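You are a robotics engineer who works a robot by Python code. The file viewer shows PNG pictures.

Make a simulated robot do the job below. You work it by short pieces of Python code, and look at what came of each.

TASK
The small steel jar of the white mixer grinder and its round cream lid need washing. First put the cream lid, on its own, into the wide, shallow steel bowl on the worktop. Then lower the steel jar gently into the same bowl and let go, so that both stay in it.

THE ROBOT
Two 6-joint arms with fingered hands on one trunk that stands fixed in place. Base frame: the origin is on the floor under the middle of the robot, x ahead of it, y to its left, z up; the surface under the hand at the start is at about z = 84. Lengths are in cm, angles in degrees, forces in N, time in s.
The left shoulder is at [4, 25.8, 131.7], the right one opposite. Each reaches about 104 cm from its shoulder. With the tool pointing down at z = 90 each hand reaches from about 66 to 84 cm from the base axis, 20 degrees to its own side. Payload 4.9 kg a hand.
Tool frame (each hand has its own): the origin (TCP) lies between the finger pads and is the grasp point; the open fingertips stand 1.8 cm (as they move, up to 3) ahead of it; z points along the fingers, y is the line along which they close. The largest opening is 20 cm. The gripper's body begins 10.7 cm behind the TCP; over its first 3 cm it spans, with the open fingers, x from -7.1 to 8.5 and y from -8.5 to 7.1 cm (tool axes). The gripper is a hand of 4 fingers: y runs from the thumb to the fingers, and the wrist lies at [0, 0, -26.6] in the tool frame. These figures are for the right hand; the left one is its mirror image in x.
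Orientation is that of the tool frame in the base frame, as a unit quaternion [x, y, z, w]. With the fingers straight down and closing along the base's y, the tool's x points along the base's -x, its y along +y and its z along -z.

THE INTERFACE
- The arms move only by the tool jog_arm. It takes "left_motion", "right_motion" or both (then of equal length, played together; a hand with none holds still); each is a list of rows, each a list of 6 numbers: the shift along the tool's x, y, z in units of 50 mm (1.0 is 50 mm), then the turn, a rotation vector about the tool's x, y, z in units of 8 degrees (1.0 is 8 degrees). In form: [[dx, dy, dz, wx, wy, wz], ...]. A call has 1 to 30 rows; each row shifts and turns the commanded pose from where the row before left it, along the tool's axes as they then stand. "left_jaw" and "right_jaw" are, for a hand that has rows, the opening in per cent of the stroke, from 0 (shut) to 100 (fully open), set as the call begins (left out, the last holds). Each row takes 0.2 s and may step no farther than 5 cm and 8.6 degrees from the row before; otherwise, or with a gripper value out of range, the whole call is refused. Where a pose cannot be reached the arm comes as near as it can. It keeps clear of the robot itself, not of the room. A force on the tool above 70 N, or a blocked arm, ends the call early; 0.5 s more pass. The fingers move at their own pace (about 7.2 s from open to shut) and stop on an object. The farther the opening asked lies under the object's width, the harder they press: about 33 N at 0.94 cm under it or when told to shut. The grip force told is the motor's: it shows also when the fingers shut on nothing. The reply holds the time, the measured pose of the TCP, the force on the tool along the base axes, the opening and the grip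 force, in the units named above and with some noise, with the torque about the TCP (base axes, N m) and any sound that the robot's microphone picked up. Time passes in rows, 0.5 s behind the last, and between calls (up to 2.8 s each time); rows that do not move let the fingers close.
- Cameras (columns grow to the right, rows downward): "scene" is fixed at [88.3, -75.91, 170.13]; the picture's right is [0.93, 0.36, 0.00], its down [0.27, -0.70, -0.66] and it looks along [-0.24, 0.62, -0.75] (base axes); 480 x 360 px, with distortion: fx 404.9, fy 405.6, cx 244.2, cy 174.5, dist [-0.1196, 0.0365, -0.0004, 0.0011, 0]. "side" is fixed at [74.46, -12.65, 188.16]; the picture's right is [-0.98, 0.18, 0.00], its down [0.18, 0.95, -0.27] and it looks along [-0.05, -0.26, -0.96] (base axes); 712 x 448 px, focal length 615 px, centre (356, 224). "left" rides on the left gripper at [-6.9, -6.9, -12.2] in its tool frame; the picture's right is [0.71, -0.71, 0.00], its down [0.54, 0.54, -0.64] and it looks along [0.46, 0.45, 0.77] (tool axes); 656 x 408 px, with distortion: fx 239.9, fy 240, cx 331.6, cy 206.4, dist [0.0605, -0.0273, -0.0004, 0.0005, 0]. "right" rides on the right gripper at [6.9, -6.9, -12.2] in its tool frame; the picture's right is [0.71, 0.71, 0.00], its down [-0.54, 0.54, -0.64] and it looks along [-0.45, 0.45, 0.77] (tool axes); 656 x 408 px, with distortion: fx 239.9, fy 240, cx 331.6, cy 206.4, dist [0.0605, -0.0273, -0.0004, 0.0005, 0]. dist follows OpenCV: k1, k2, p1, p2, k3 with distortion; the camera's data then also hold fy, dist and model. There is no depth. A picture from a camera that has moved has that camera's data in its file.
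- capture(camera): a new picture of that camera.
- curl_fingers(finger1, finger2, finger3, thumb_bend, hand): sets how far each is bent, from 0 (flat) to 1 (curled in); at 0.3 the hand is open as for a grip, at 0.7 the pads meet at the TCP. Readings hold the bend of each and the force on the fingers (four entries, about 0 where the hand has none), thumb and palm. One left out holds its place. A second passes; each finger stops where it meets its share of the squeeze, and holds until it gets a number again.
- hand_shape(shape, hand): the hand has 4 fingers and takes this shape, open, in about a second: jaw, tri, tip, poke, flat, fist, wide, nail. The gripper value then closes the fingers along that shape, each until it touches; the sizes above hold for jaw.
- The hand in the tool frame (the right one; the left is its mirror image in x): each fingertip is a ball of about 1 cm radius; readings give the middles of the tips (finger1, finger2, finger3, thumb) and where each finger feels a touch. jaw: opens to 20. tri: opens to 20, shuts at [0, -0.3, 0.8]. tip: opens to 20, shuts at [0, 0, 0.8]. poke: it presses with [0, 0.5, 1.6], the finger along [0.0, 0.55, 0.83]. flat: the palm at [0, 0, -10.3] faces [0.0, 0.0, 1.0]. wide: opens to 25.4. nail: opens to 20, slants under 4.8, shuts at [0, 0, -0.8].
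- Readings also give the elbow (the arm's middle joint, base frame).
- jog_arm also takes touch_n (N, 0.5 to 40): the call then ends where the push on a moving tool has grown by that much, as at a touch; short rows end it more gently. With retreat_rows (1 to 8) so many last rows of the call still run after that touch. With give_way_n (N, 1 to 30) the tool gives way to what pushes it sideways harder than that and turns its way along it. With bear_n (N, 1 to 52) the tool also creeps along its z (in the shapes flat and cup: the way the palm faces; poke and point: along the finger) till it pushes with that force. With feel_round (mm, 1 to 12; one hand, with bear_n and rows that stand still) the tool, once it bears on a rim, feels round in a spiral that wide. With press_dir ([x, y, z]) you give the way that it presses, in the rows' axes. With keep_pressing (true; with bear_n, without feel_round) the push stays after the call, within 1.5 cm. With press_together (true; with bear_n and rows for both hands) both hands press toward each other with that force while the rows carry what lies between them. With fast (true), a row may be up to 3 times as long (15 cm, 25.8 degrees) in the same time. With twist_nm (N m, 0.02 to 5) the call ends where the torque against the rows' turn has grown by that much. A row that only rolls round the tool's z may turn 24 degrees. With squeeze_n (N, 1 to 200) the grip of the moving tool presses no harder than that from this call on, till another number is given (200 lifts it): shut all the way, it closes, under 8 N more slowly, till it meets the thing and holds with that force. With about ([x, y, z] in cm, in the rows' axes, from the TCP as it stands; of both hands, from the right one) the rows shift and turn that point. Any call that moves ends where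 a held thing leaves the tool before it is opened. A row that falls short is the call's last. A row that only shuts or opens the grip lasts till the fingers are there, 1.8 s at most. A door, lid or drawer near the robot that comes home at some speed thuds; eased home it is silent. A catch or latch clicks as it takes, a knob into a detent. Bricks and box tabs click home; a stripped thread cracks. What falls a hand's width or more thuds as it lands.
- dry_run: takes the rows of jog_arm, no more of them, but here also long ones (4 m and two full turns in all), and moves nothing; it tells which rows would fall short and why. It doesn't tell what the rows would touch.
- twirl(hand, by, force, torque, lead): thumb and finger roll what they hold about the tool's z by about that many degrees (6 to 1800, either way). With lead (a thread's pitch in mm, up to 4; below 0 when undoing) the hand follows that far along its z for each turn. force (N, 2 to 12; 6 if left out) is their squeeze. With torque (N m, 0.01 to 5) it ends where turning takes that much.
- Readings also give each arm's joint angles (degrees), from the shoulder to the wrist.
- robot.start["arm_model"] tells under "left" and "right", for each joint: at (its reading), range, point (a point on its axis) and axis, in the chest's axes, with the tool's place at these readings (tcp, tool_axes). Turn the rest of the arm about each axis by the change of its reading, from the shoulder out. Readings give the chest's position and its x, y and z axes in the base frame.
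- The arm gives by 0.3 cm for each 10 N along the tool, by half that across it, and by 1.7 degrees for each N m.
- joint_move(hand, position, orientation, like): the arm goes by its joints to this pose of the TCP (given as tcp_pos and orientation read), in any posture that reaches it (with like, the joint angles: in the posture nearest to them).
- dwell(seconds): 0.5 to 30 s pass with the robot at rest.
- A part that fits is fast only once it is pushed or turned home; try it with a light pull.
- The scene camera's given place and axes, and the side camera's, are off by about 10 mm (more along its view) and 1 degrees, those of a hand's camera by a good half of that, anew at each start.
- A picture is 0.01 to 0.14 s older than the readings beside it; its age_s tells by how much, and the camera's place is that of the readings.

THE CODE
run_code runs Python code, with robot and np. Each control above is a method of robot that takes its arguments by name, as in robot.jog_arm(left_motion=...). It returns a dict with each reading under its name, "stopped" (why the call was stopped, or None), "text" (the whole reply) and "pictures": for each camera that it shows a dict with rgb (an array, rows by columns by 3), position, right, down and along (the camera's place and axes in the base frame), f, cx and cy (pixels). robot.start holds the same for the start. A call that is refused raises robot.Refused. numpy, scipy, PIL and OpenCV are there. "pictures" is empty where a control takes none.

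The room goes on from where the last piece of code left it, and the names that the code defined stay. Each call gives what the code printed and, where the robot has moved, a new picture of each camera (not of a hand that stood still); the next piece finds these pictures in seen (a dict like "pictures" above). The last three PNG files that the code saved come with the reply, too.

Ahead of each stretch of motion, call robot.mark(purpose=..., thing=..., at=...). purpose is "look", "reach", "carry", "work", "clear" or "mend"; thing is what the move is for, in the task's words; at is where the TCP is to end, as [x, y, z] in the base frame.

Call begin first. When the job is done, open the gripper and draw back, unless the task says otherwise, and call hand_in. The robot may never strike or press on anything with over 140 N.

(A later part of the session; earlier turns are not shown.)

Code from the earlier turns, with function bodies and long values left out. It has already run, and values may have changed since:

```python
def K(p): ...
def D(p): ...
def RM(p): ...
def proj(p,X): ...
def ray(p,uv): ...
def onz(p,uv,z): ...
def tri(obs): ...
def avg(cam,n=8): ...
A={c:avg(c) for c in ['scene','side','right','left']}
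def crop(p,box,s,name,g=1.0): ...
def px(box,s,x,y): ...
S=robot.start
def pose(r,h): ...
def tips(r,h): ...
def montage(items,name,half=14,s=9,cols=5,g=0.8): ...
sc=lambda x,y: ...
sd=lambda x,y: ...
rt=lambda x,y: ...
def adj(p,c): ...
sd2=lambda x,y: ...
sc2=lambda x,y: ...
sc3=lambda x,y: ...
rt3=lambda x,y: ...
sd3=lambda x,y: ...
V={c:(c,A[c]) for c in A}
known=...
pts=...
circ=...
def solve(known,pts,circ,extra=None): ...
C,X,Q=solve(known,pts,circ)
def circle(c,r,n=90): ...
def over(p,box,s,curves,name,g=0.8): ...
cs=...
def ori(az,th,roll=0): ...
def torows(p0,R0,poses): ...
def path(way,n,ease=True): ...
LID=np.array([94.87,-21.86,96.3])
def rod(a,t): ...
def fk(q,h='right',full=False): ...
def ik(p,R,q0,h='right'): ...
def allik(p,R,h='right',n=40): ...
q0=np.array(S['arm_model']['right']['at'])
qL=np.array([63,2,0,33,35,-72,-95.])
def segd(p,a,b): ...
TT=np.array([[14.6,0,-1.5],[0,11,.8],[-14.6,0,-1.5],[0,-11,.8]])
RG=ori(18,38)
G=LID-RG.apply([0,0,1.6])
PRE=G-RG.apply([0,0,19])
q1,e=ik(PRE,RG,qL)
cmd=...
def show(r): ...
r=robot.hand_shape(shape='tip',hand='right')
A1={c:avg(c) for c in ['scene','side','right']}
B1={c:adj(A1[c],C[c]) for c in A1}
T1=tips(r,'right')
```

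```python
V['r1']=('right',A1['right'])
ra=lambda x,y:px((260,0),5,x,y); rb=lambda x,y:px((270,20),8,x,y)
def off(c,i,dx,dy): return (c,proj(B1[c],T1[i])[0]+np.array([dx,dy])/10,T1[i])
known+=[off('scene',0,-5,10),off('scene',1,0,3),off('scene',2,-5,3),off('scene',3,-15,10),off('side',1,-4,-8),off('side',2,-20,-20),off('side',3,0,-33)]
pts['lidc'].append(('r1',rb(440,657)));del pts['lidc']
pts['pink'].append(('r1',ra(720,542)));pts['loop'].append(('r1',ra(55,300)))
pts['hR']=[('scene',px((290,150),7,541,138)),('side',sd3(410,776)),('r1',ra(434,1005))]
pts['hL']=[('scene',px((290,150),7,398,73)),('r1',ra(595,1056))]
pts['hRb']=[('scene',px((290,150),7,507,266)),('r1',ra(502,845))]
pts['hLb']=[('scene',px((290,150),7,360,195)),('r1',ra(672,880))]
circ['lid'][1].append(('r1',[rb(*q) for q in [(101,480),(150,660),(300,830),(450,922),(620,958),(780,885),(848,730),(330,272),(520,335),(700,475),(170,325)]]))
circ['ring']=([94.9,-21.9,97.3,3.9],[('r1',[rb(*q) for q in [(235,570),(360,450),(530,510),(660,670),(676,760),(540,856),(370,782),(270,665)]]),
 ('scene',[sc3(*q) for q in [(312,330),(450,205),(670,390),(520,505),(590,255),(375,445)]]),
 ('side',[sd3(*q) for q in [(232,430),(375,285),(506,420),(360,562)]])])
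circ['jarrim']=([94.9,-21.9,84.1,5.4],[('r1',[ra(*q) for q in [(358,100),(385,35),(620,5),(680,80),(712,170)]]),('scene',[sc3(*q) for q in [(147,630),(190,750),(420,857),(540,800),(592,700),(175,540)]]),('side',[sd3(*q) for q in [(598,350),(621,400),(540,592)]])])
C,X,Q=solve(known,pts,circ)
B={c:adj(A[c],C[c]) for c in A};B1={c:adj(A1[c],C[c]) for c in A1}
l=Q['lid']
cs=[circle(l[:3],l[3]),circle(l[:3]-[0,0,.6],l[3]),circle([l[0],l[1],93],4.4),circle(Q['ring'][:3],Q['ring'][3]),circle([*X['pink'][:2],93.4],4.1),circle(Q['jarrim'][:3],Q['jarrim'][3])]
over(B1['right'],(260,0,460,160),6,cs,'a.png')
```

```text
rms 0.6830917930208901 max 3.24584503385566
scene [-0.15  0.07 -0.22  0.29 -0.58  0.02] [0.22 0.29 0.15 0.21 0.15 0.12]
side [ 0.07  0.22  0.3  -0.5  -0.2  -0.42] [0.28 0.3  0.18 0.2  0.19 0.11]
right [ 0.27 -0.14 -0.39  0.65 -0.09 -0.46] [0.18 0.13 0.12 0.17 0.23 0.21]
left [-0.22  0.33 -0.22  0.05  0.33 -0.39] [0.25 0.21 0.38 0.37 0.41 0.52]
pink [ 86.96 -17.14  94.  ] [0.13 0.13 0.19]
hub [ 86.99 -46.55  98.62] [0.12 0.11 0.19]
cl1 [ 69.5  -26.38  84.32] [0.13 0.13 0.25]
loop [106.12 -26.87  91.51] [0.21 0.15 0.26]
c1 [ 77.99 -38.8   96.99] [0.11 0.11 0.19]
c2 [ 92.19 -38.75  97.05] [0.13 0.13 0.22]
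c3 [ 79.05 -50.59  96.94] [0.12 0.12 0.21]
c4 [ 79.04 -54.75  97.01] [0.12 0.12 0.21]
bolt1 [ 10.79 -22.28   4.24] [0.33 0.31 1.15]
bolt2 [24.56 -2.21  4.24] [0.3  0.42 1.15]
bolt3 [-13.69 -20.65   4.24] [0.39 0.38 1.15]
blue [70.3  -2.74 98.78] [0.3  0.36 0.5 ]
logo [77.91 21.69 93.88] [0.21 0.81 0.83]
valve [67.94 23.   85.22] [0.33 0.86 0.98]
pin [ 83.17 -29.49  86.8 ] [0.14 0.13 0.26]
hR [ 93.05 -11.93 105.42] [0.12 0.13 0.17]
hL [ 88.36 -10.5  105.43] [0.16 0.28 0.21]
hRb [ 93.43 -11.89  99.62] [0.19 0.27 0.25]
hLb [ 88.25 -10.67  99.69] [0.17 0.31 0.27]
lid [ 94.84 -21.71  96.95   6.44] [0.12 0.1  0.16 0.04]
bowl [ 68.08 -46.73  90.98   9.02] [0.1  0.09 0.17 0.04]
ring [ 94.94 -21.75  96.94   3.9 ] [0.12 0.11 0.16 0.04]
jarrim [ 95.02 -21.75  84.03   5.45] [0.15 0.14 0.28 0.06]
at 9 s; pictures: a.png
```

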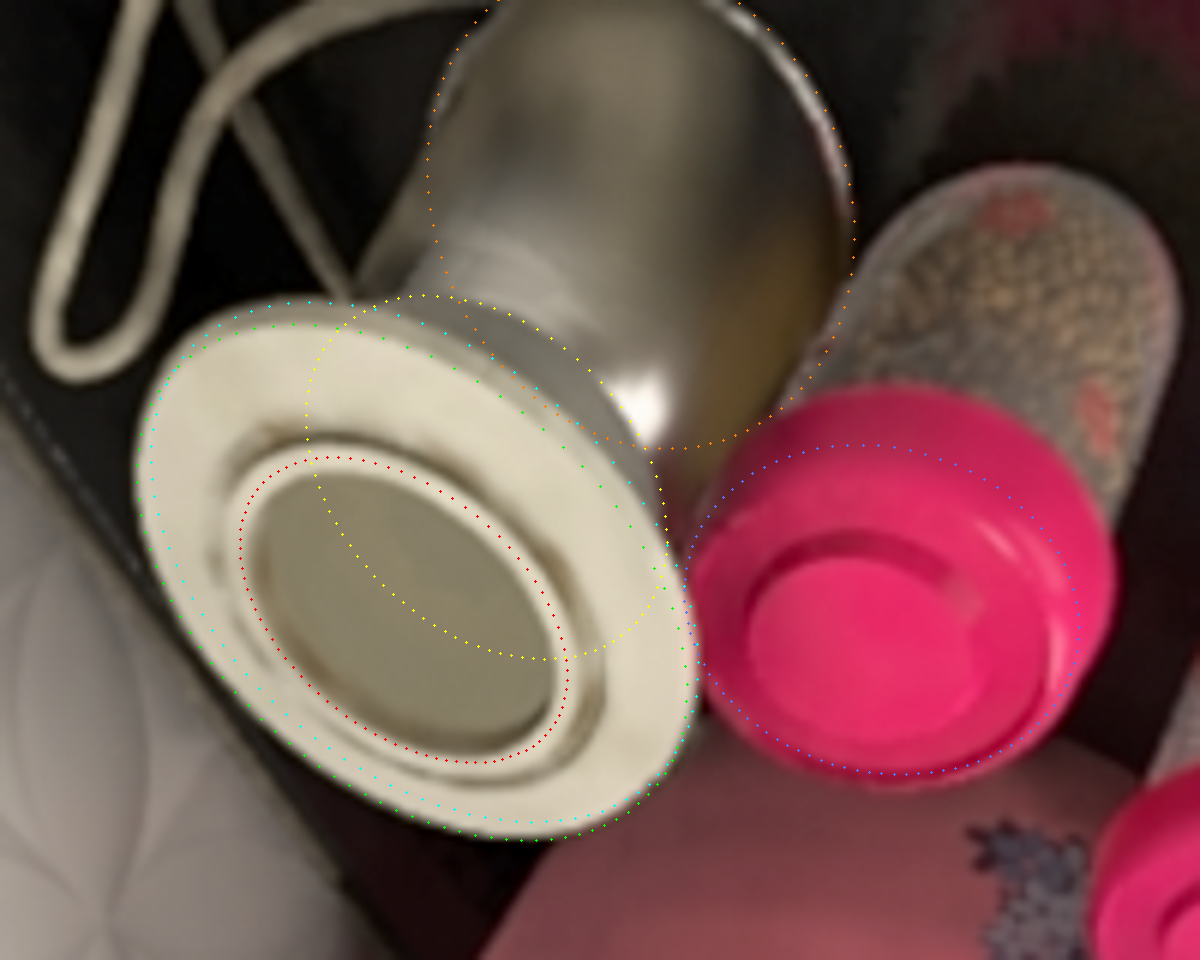

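```python
def go(way,n,jaw=None,hold=0,ease=True,dry=False,**kw):
    global cmd
    ps=path([cmd]+way,n,ease);rows=torows(*cmd,ps)+[[0.]*6]*hold
    a=np.array(rows);assert np.linalg.norm(a[:,:3],axis=1).max()<=1 and np.linalg.norm(a[:,3:],axis=1).max()<=1.07
    if dry: print(robot.dry_run(right_motion=rows)['text']);return ps
    if jaw is not None: kw['right_jaw']=jaw
    r=robot.jog_arm(right_motion=rows,**kw)
    cmd=ps[-1] if r['stopped'] is None else pose(r,'right')
    show(r);print('cmd',np.round(cmd[0],2));return r
LID=np.array([94.88,-21.73,96.55]);G=LID-RG.apply([0,0,1.8])
print(robot.dry_run(right_motion=torows(*cmd,path([cmd,(G,RG)],8)))['text'])
r=go([(G-RG.apply([0,0,2.5]),RG)],12,jaw=75);r2=r
A2={c:avg(c) for c in ['scene','side','right']};B2={c:adj(A2[c],C[c]) for c in A2};T2=tips(r,'right');print(T2.round(2))
over(B2['right'],(130,0,530,330),3,cs+[T2],'a.png')
over(B2['scene'],(290,160,420,290),7,cs[:2]+[T2],'b.png')
over(B2['side'],(110,270,330,448),5,cs[:2]+[T2],'c.png')
```

```text
every row is in reach
right fingertips at the last pose, as now bent (base frame): [[82.4, -25.8, 90.0], [90.9, -11.6, 97.3], [103.9, -18.8, 107.6], [97.7, -32.4, 97.3]]
stopped None t 11.4
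right_tcp_pos: [92.39, -22.63, 99.91]
right_orientation: [-0.148, 0.934, 0.05, 0.32]
right_contact_force: [0.1, 0.4, -0.8]
right_ft_torque: [0.01, -0.01, -0.02]
right_grip_width: 15.0
right_gripper_force: 0.0
right_shape: tip
right_bend: [0.0, 0.4, 0.0, 0.4]
right_finger forces: [0.0, 0.0, 0.0, 0.1, 0.0, 0.0]
right_fingertips: [[14.33, 0.0, -1.06], [0.03, 8.43, 0.94], [-14.49, -0.04, -1.24], [0.04, -8.5, 0.78]]
right_joint angles: [58.2, 1.5, 0.0, 45.5, 36.1, -80.2, -87.2]
right_elbow: [37.55, -26.64, 114.7]
right joints allow a turn about the tool's z of: [260.0, -80.0]
cmd [ 92.36 -22.55  99.94]
[[ 81.01 -26.34  91.96]
 [ 90.31 -14.44  99.14]
 [102.56 -19.36 109.77]
 [ 95.44 -30.58  99.28]]
at 11 s; pictures: scene, right, side, a.png, b.png, c.png
```

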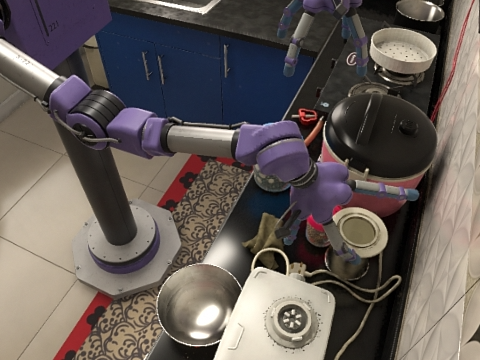

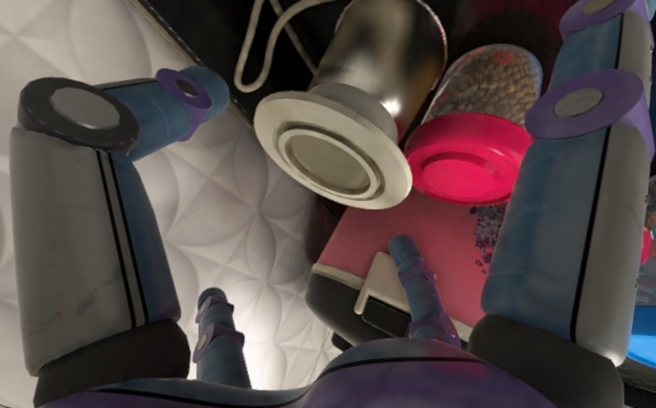

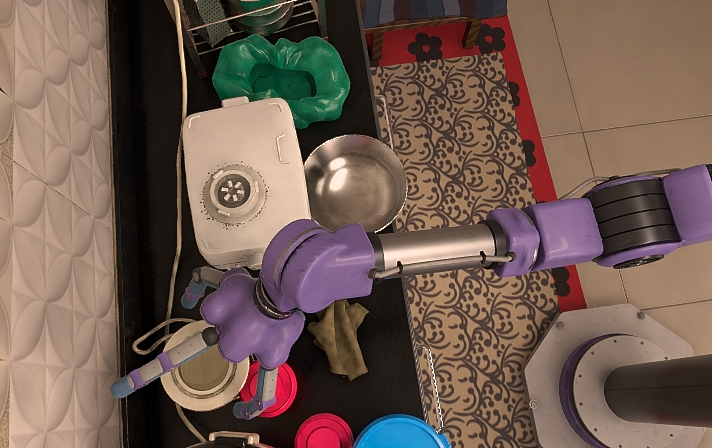

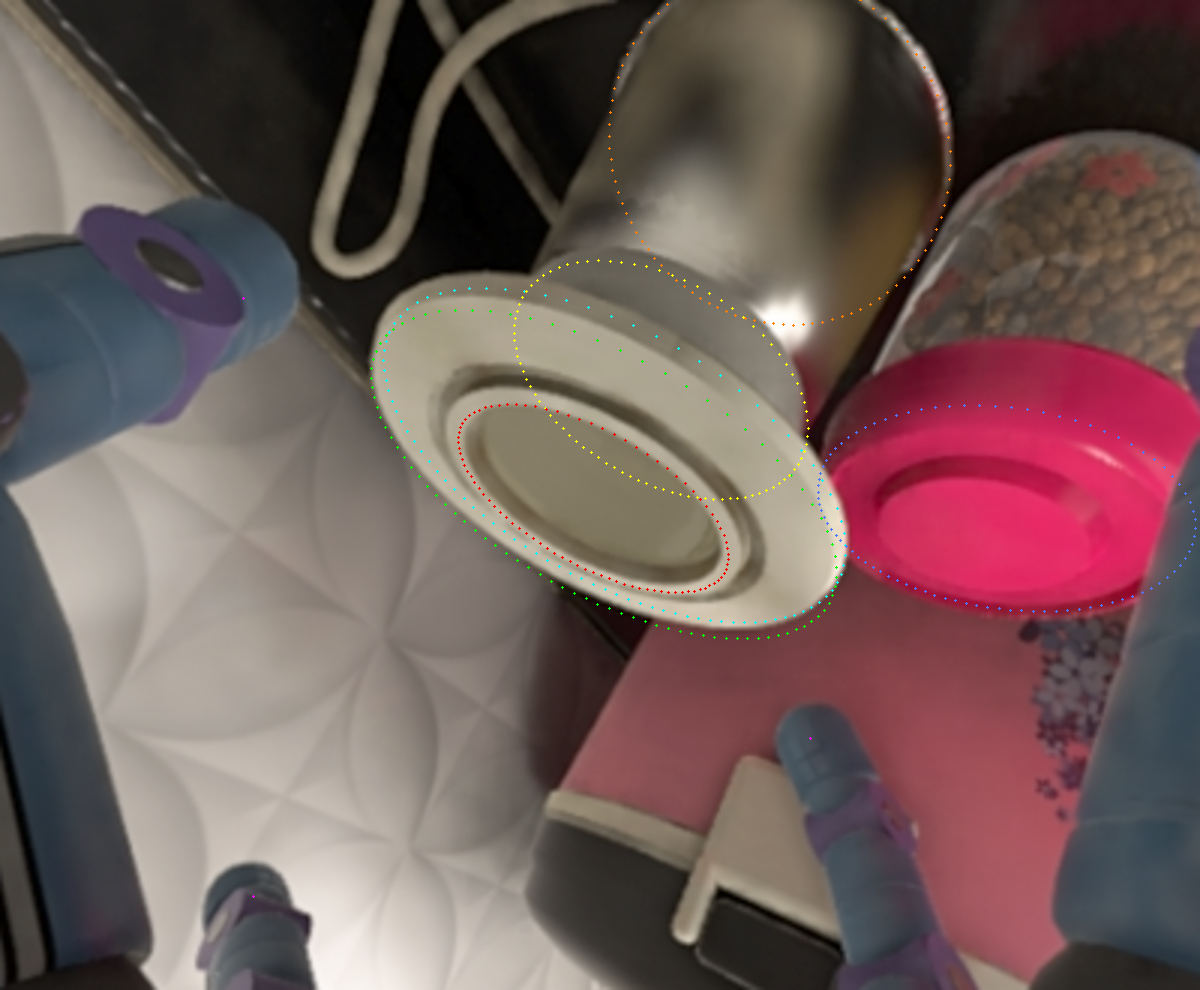

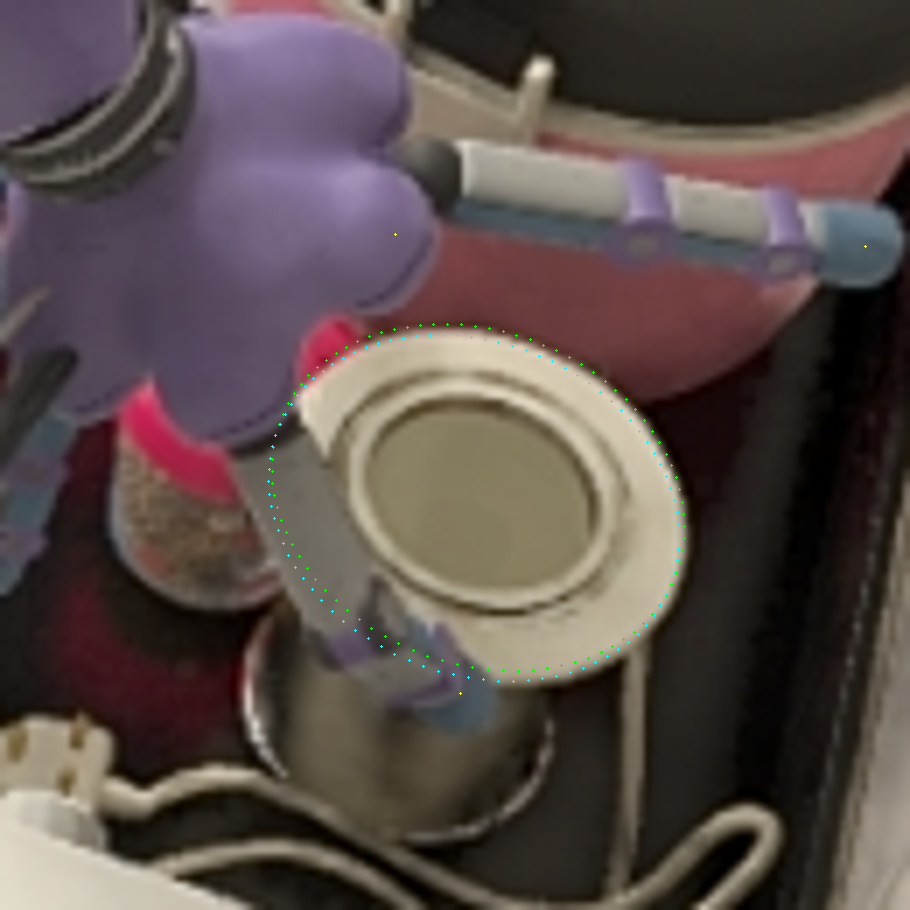

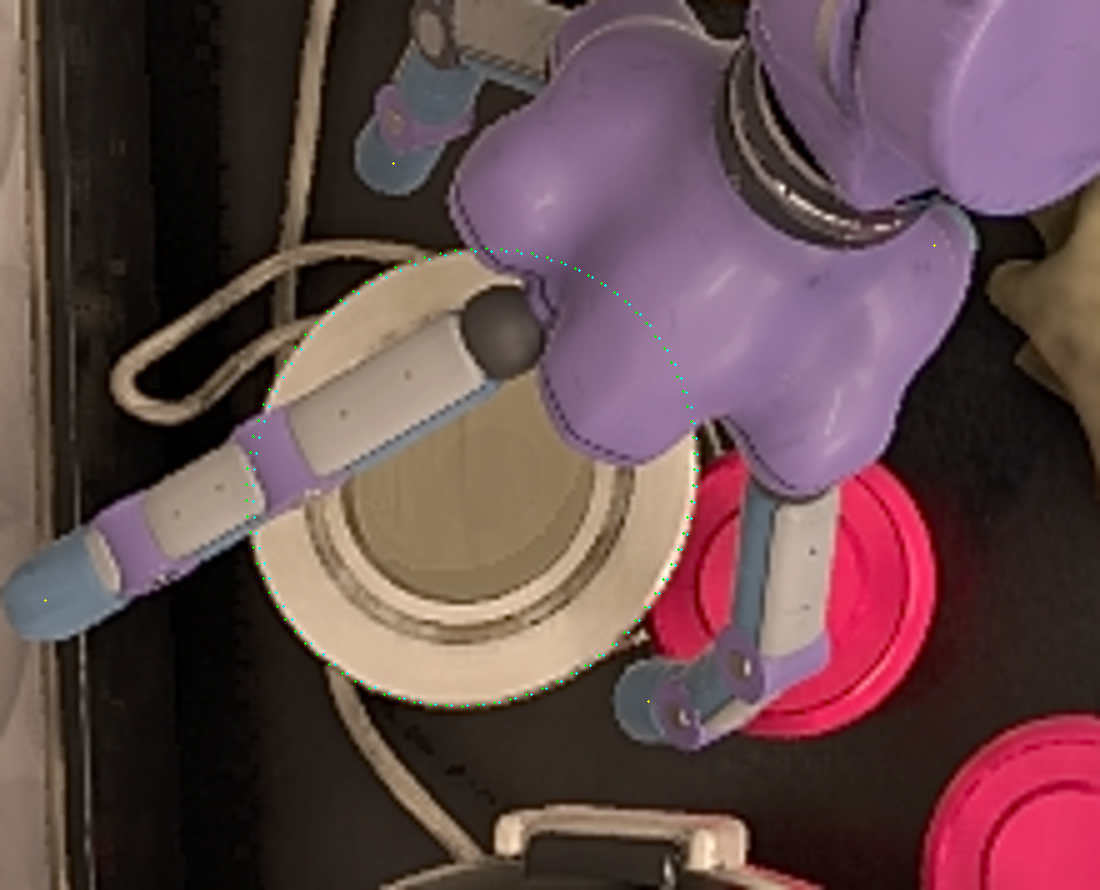

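```python
V['r2']=('right',A2['right']);rc=lambda x,y:px((130,0),3,x,y)
known+=[('side',px((110,270),5,393,157),T2[3]),('side',px((110,270),5,652,701),T2[1]),('side',px((110,270),5,45,600),T2[2]),('scene',px((290,160),7,863,243),T2[2]),('scene',px((290,160),7,458,698),T2[3]),('r2',rc(812,738),T2[1])]
pts['pink'].append(('r2',rc(985,527)));pts['loop'].append(('r2',rc(343,265)));pts['hR'].append(('r2',rc(685,930)));pts['hRb'].append(('r2',rc(742,758)))
circ['lid'][1].append(('r2',[rc(*q) for q in [(371,370),(400,455),(470,530),(560,585),(650,618),(740,629),(815,605),(845,545),(470,295),(560,308),(660,352),(760,425)]]))
circ['ring'][1].append(('r2',[rc(*q) for q in [(456,430),(510,394),(620,425),(710,495),(737,555),(680,588),(560,556),(485,495)]]))
circ['jarrim'][1].append(('r2',[rc(*q) for q in [(612,100),(640,30),(900,25),(940,90),(952,160)]]))
C,X,Q=solve(known,pts,circ)
B={c:adj(A[c],C[c]) for c in A};B1={c:adj(A1[c],C[c]) for c in A1};B2={c:adj(A2[c],C[c]) for c in A2}
l=Q['lid']
cs=[circle(l[:3],l[3]),circle(l[:3]-[0,0,.6],l[3]),circle([l[0],l[1],92.8],4.4),circle(Q['ring'][:3],Q['ring'][3]),circle([*X['pink'][:2],93.4],4.1),circle(Q['jarrim'][:3],Q['jarrim'][3])]
over(B2['right'],(150,40,450,280),4,cs+[T2],'a.png')
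p,R=pose(r2,'right')
for nm,uv in [('th dip',rc(165,265)),('th pip',(82,107))]:
    d=R.inv().apply(ray(B2['right'],uv)[0]);o=R.inv().apply(B2['right']['position']-p);print(nm,(o+d*(1.15-o[0])/d[0]).round(2))
for nm,uv in [('f2 dip',px((110,270),5,683,718)),('f2 pip',px((110,270),5,740,663))]:
    d=R.inv().apply(ray(B2['side'],uv)[0]);o=R.inv().apply(B2['side']['position']-p);print(nm,(o+d*(-1.15-o[0])/d[0]).round(2))
```

```text
rms 0.8528529461485732 max 3.5235107029281543
scene [-0.19  0.17 -0.26  0.23 -0.6  -0.03] [0.21 0.26 0.14 0.18 0.14 0.1 ]
side [ 0.01  0.06  0.27 -0.37 -0.26 -0.39] [0.24 0.28 0.14 0.18 0.15 0.1 ]
right [ 0.23  0.12 -0.32  0.18 -0.24 -0.76] [0.1  0.09 0.1  0.09 0.11 0.12]
left [-0.21  0.33 -0.22  0.05  0.35 -0.39] [0.25 0.21 0.38 0.37 0.41 0.52]
pink [ 86.88 -17.06  93.68] [0.1  0.11 0.14]
hub [ 86.98 -46.55  98.34] [0.1  0.1  0.19]
cl1 [ 69.45 -26.31  84.15] [0.11 0.12 0.23]
loop [106.26 -26.74  90.98] [0.19 0.11 0.19]
c1 [ 77.97 -38.78  96.84] [0.1  0.11 0.18]
c2 [ 92.19 -38.73  96.9 ] [0.11 0.11 0.2 ]
c3 [ 79.03 -50.58  96.79] [0.1  0.12 0.2 ]
c4 [ 79.02 -54.75  96.86] [0.1  0.11 0.2 ]
bolt1 [ 10.61 -22.09   4.02] [0.35 0.29 1.  ]
bolt2 [24.36 -1.93  4.01] [0.3  0.39 1.01]
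bolt3 [-13.92 -20.37   4.02] [0.42 0.36 1.01]
blue [70.31 -2.74 98.78] [0.3  0.36 0.5 ]
logo [77.93 21.67 93.92] [0.2  0.8  0.82]
valve [67.98 22.96 85.3 ] [0.32 0.86 0.96]
pin [ 83.15 -29.43  86.52] [0.11 0.12 0.23]
hR [ 93.1  -11.87 105.28] [0.08 0.11 0.11]
hL [ 88.35 -10.47 105.42] [0.15 0.27 0.2 ]
hRb [ 93.41 -11.89  99.62] [0.13 0.21 0.14]
hLb [ 88.24 -10.57  99.63] [0.17 0.3  0.26]
lid [ 94.89 -21.68  96.76   6.47] [0.08 0.08 0.11 0.03]
bowl [ 68.03 -46.7   90.81   9.02] [0.08 0.08 0.15 0.04]
ring [ 94.92 -21.72  96.85   3.95] [0.09 0.09 0.12 0.03]
jarrim [ 95.02 -21.66  83.73   5.49] [0.11 0.11 0.2  0.05]
th dip [ 1.15 -8.97 -2.09]
th pip [ 1.15 -9.78 -6.07]
f2 dip [-1.15  9.58 -2.53]
f2 pip [-1.15  9.26 -6.36]
at 11 s; pictures: a.png
```

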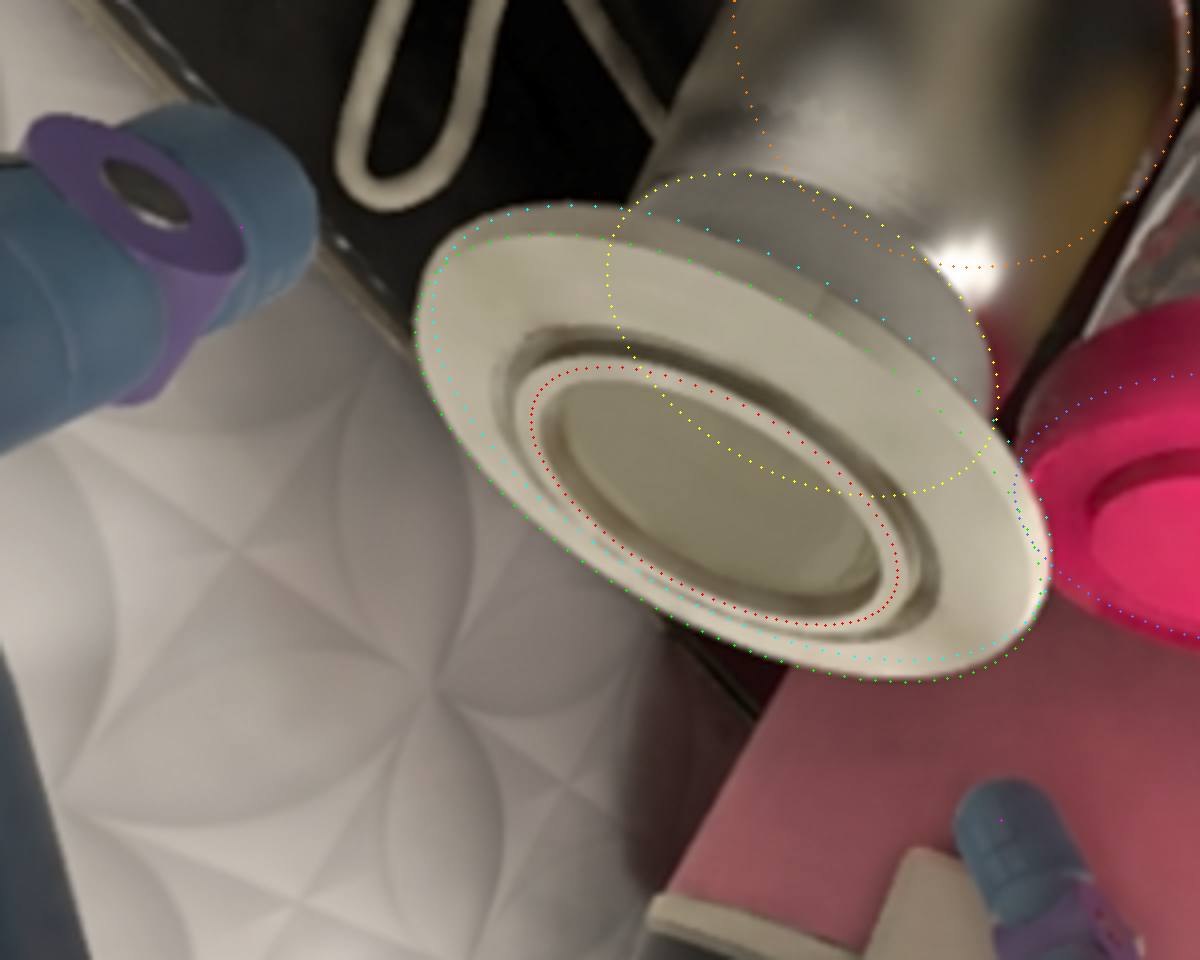

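```python
LID=np.array([94.92,-21.66,96.3]);G=LID-RG.apply([0,0,.82])
r=go([(G,RG)],6)
r=robot.jog_arm(right_motion=[[0.]*6]*2,right_jaw=55,squeeze_n=14);show(r);r3=r
A3={c:avg(c,4) for c in ['scene','side','right']};B3={c:adj(A3[c],C[c]) for c in A3};T3=tips(r,'right');print(T3.round(2))
over(B3['right'],(150,40,450,280),4,cs[:2]+[T3],'a.png')
over(B3['scene'],(290,160,420,290),7,cs[:2]+[T3],'b.png')
over(B3['side'],(110,270,330,448),5,cs[:2]+[T3],'c.png')
```

```text
stopped None t 12.9
right_tcp_pos: [94.47, -21.8, 97.01]
right_orientation: [-0.148, 0.934, 0.05, 0.32]
right_contact_force: [-0.4, 0.4, -0.1]
right_ft_torque: [0.0, 0.04, -0.01]
right_grip_width: 15.0
right_gripper_force: 0.0
right_shape: tip
right_bend: [0.0, 0.4, 0.0, 0.4]
right_finger forces: [0.1, 0.0, 0.1, 0.0, 0.0, 0.0]
right_fingertips: [[14.33, 0.0, -1.06], [0.03, 8.43, 0.94], [-14.49, -0.04, -1.24], [0.04, -8.5, 0.78]]
right_joint angles: [63.9, 0.8, 0.0, 30.4, 32.5, -68.9, -92.9]
right_elbow: [38.73, -26.39, 118.68]
right joints allow a turn about the tool's z of: [260.0, -80.0]
cmd [ 94.44 -21.82  96.95]
stopped None t 14.6
right_tcp_pos: [94.47, -21.77, 97.0]
right_orientation: [-0.147, 0.934, 0.05, 0.321]
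right_contact_force: [0.4, 1.1, 0.0]
right_mean force: [0.23, 0.72, 0.04]
right_ft_torque: [0.03, -0.03, 0.02]
right_grip_width: 12.07
right_gripper_force: 14.1
right_shape: tip
right_bend: [0.19, 0.47, 0.16, 0.45]
right_finger forces: [0.1, 13.9, 0.0, 0.0, 12.9, 0.0]
right_fingertips: [[12.73, -0.03, 0.15], [-0.01, 6.72, 0.79], [-12.96, 0.03, -0.03], [-0.01, -7.41, 0.89]]
right_touch: [-, [-0.09, 5.97, 0.79], -, [0.0, -6.63, 0.7]]
right_joint angles: [63.9, 0.8, 0.0, 30.5, 32.5, -68.9, -92.9]
right_elbow: [38.89, -26.16, 118.44]
right joints allow a turn about the tool's z of: [260.0, -80.0]
[[ 85.01 -24.86  89.06]
 [ 92.88 -15.22  96.38]
 [104.17 -18.6  104.99]
 [ 97.27 -28.65  96.31]]
at 15 s; pictures: scene, right, side, a.png, b.png, c.png
```

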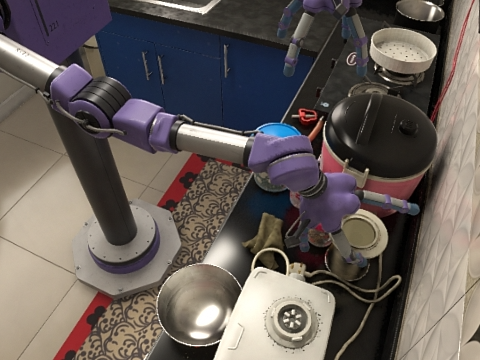

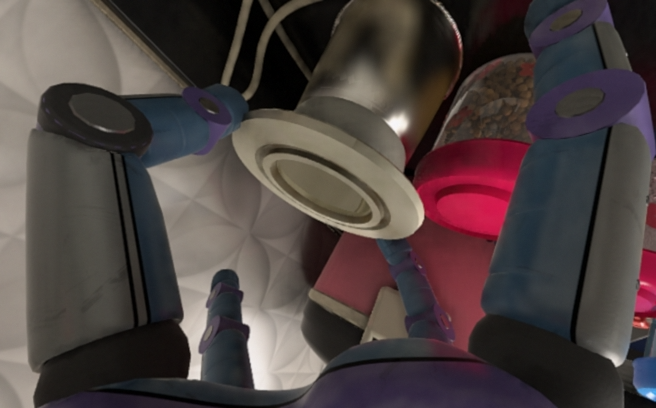

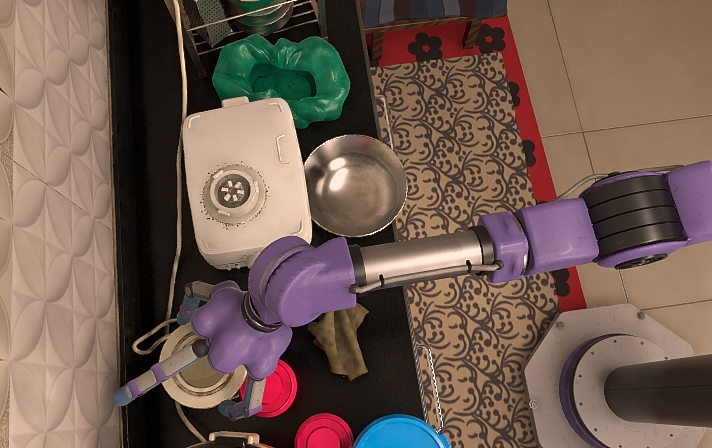

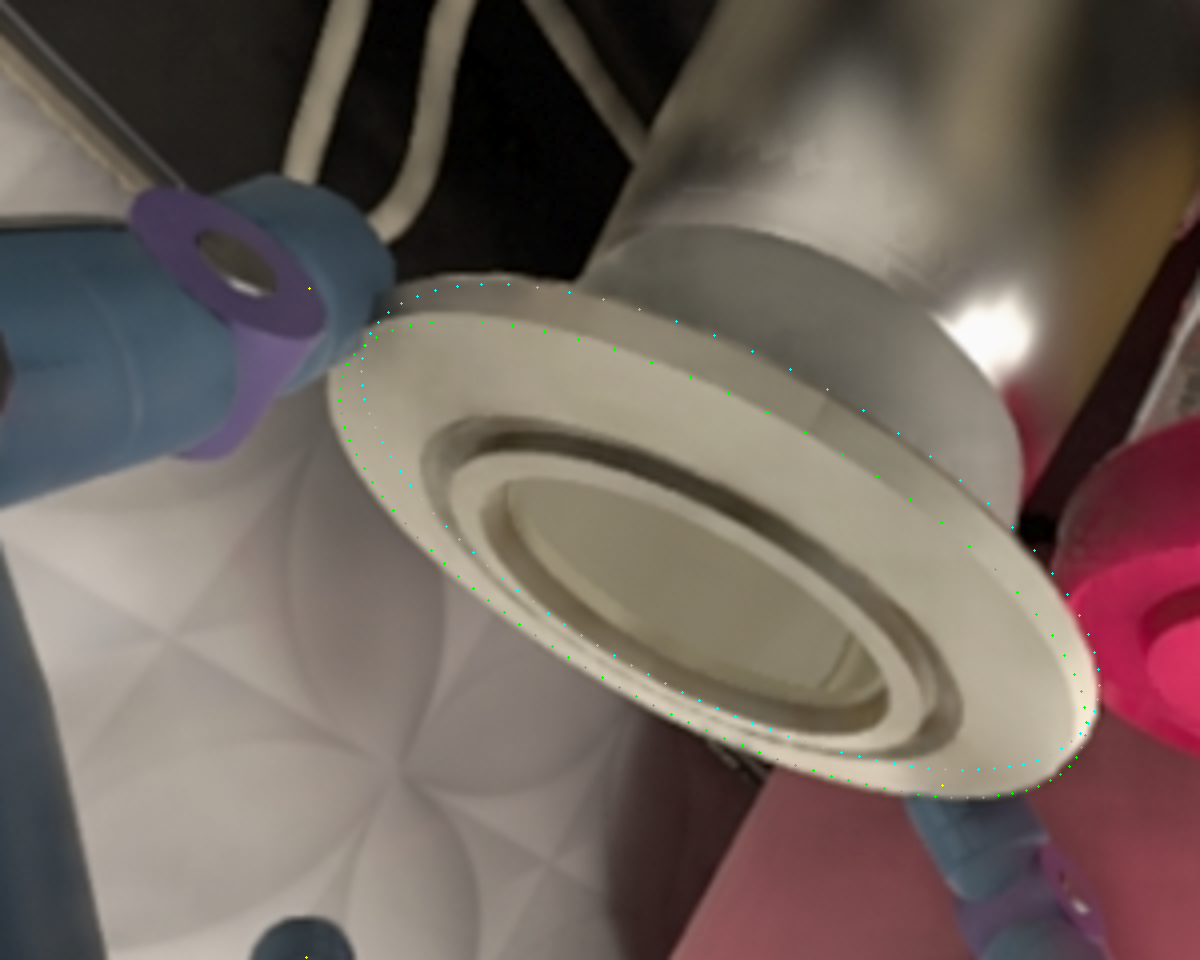

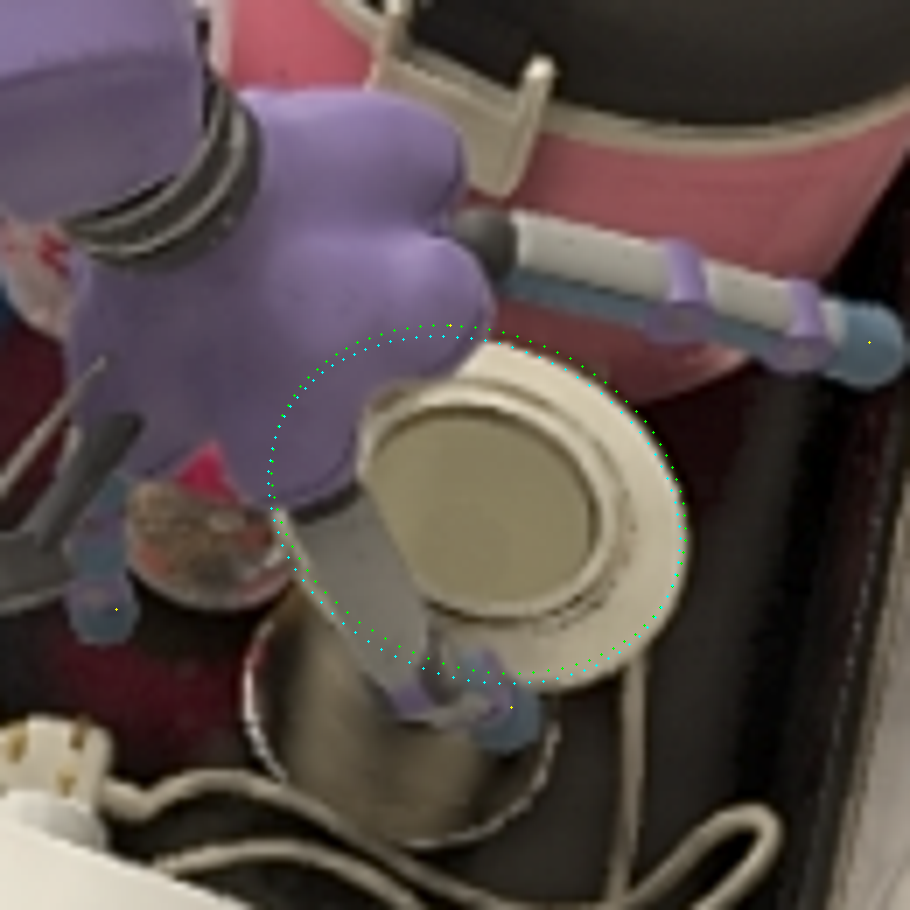

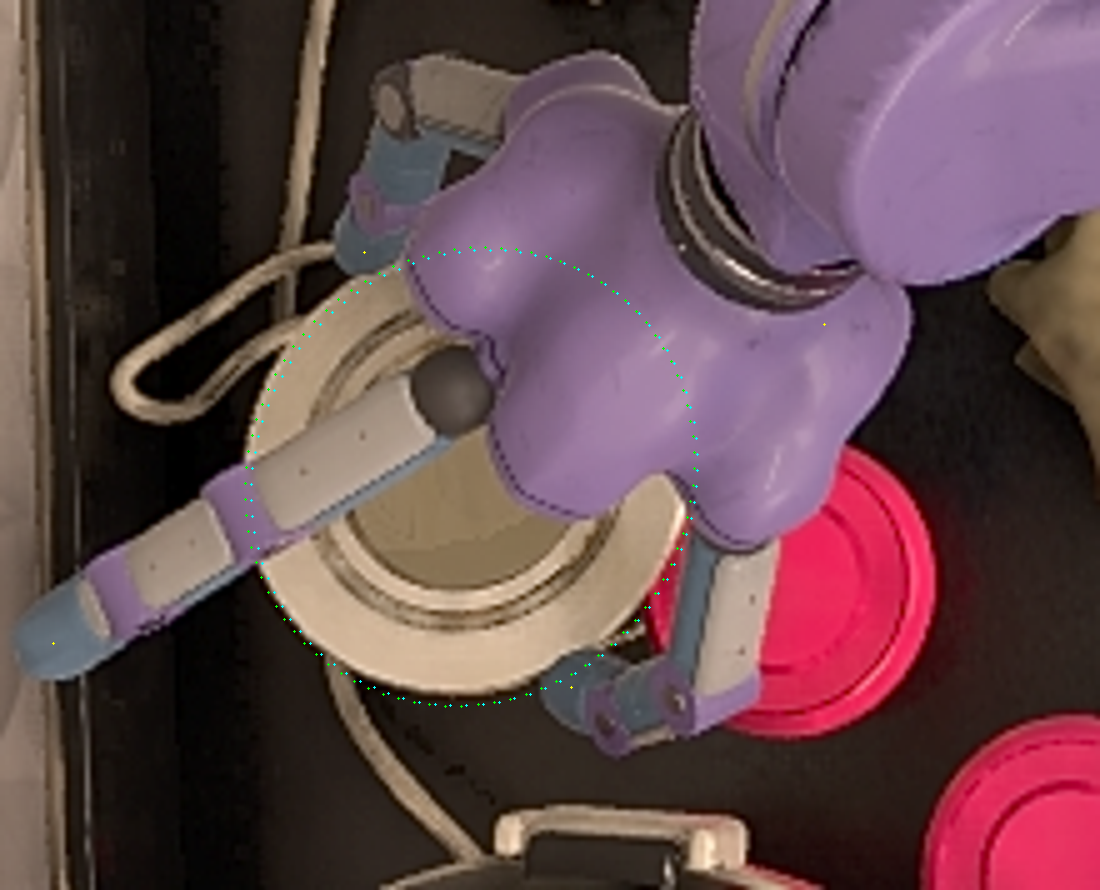

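```python
BOWL=Q['bowl'][:3].copy()
robot.mark(purpose='carry',thing='cream lid',at=[67.5,-46.4,90.5])
r=go([(G+[0,0,2.],RG),(G+[-.6,-.5,4.5],RG)],7,hold=2);r4=r
A4={c:avg(c,4) for c in ['scene','side','right']};B4={c:adj(A4[c],C[c]) for c in A4};T4=tips(r,'right');print(T4.round(2))
m=(T4[1]+T4[3])/2
c4=[circle(m+[0,0,.4],6.47),circle(m+[0,0,-.2],6.4),circle([95,-21.68,95.6],4.4),circle([95,-21.68,92.8],4.4),circle(Q['jarrim'][:3],Q['jarrim'][3])]
over(B4['right'],(150,0,480,280),4,c4,'a.png')
over(B4['scene'],(290,160,420,290),7,c4,'b.png')
```

```text
stopped None t 16.6
right_tcp_pos: [93.78, -22.42, 101.49]
right_orientation: [-0.147, 0.934, 0.05, 0.321]
right_contact_force: [0.1, 0.4, 0.3]
right_mean force: [-0.01, -0.01, -0.41]
right_ft_torque: [0.03, 0.02, -0.01]
right_grip_width: 13.45
right_gripper_force: 13.7
right_shape: tip
right_bend: [0.26, 0.47, 0.26, 0.41]
right_finger forces: [0.0, 13.6, 0.0, 0.1, 13.3, 0.0]
right_fingertips: [[11.55, -0.05, 0.59], [-0.01, 6.72, 0.79], [-11.5, -0.02, 0.63], [-0.01, -7.41, 0.89]]
right_touch: [-, [-0.09, 5.97, 0.8], -, [0.0, -6.65, 0.76]]
right_joint angles: [62.8, 1.2, 0.0, 39.0, 35.1, -77.8, -88.3]
right_elbow: [38.72, -26.23, 117.61]
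right joints allow a turn about the tool's z of: [260.0, -80.0]
cmd [ 93.84 -22.32 101.45]
[[ 85.47 -25.16  93.93]
 [ 92.19 -15.87 100.87]
 [102.79 -19.53 108.06]
 [ 96.58 -29.3  100.8 ]]
at 17 s; pictures: scene, right, side, a.png, b.png
```

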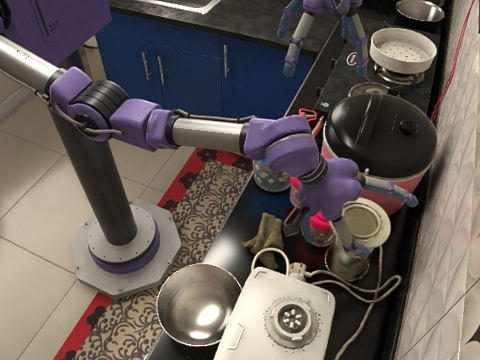

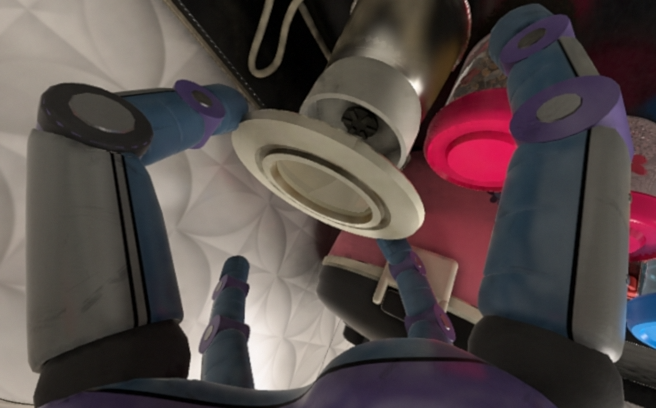

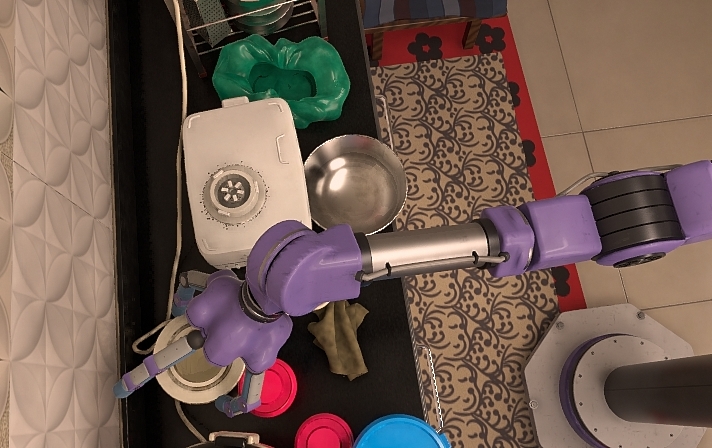

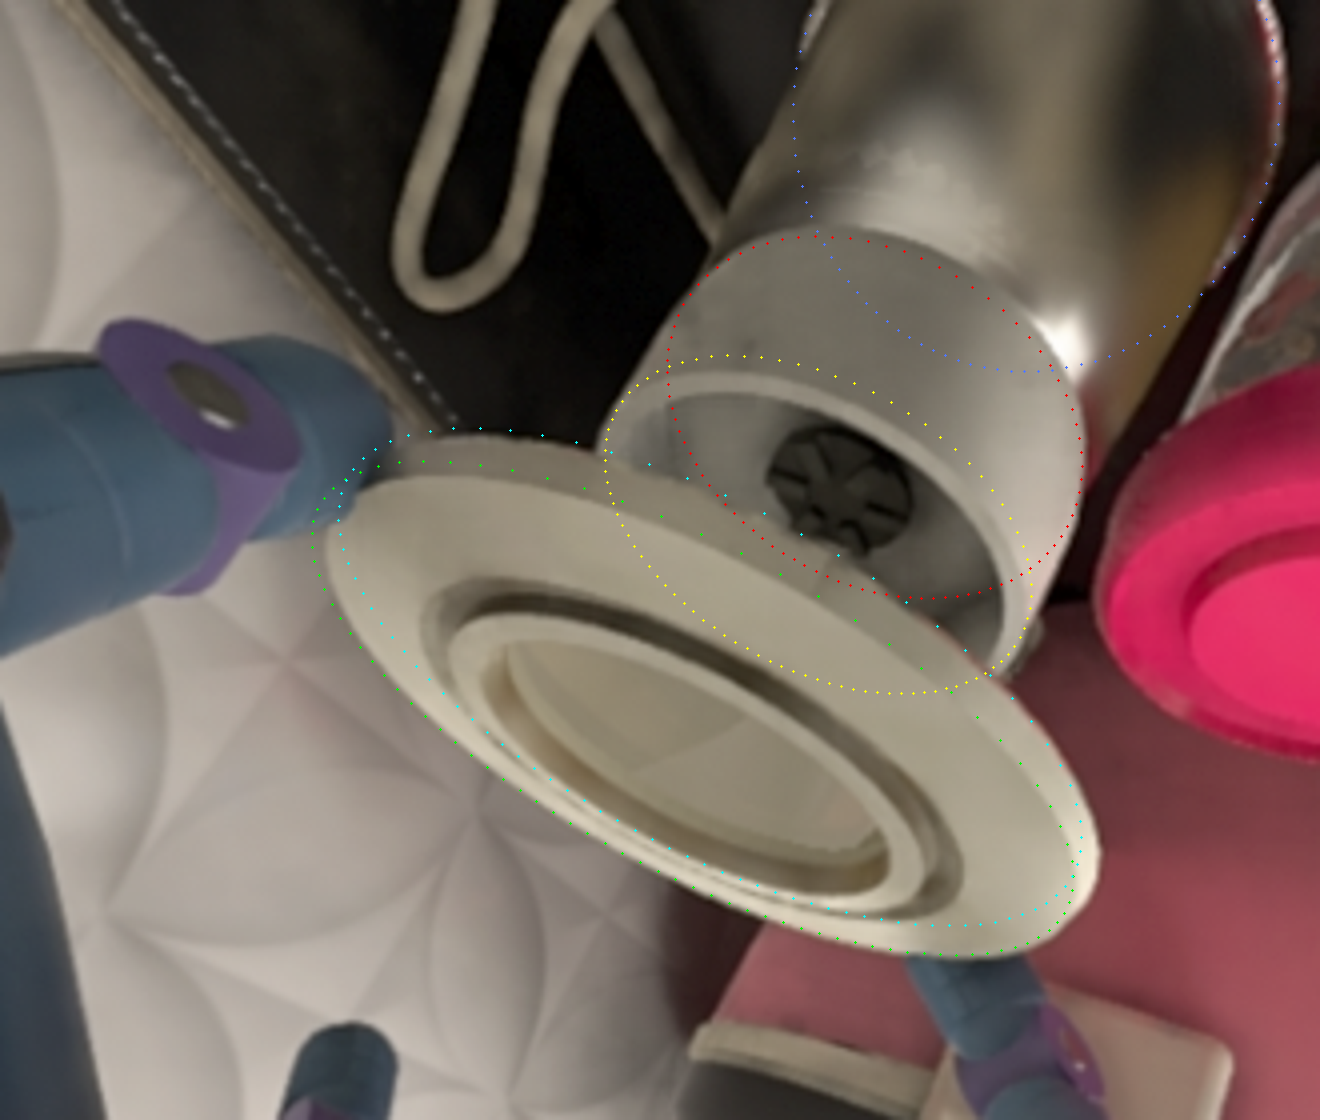

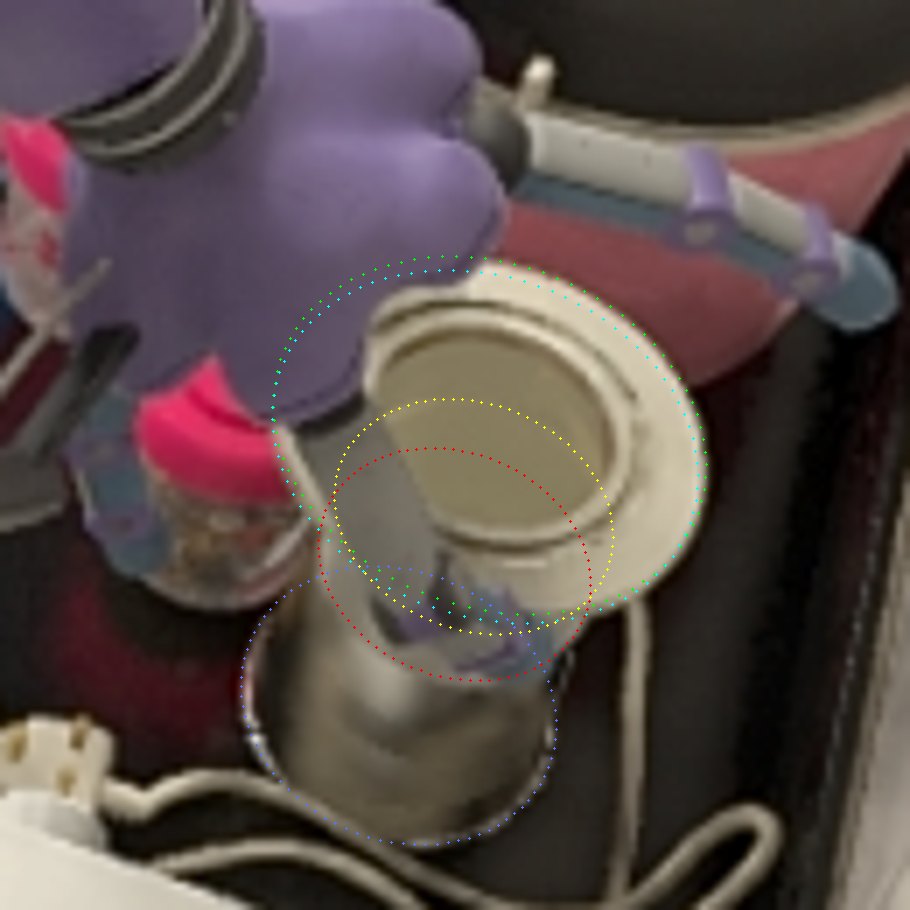

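```python
RB=ori(0,38)
def tcp_for(c,R,off=(0,0,.82)): return np.array(c,float)-R.apply(off)
H=tcp_for([BOWL[0],BOWL[1],94.5],RB,(0,-.15,.82))
way=[(np.array([86,-26,105.]),ori(14,38)),(np.array([74,-37.5,104.]),ori(5,38)),(H+[.3,.7,4.5],RB),(H,RB)]
go(way,20,dry=True)
r=go(way,20,hold=2);r5=r
A5={c:avg(c,4) for c in ['scene','side','right']};B5={c:adj(A5[c],C[c]) for c in A5};T5=tips(r,'right');print(T5.round(2))
m=(T5[1]+T5[3])/2
c5=[circle(m+[0,0,.4],6.47),circle(BOWL,9.02),circle([*BOWL[:2],85.6],6.65),T5]
over(B5['right'],(100,0,560,300),3,c5,'a.png')
over(B5['scene'],(110,200,300,360),6,c5,'b.png')
over(B5['side'],(250,90,470,290),5,c5,'c.png')
```

```text
every row is in reach
right fingertips at the last pose, as now bent (base frame): [[58.7, -46.6, 87.6], [68.0, -39.9, 94.6], [76.9, -46.6, 101.8], [68.0, -54.0, 94.6]]
stopped None t 21.1
right_tcp_pos: [67.55, -46.48, 95.28]
right_orientation: [-0.002, 0.945, 0.001, 0.327]
right_contact_force: [-1.0, -0.3, 0.5]
right_mean force: [-0.04, -0.17, -0.68]
right_ft_torque: [-0.01, 0.03, -0.03]
right_grip_width: 13.46
right_gripper_force: 14.1
right_shape: tip
right_bend: [0.26, 0.47, 0.26, 0.41]
right_finger forces: [0.0, 13.5, 0.0, 0.1, 13.4, 0.1]
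right_fingertips: [[11.55, -0.05, 0.59], [-0.01, 6.72, 0.79], [-11.5, -0.02, 0.63], [-0.01, -7.41, 0.89]]
right_touch: [-, [-0.13, 5.99, 0.82], -, [0.07, -6.63, 0.84]]
right_joint angles: [11.8, 39.9, 0.0, 101.7, 62.3, -86.5, -57.2]
right_elbow: [12.81, -49.76, 104.37]
right joints allow a turn about the tool's z of: [230.0, -110.0]
cmd [ 67.53 -46.55  95.15]
[[ 58.84 -46.56  87.68]
 [ 68.02 -39.76  94.67]
 [ 76.98 -46.46 101.89]
 [ 68.14 -53.89  94.58]]
at 21 s; pictures: scene, right, side, a.png, b.png, c.png
```

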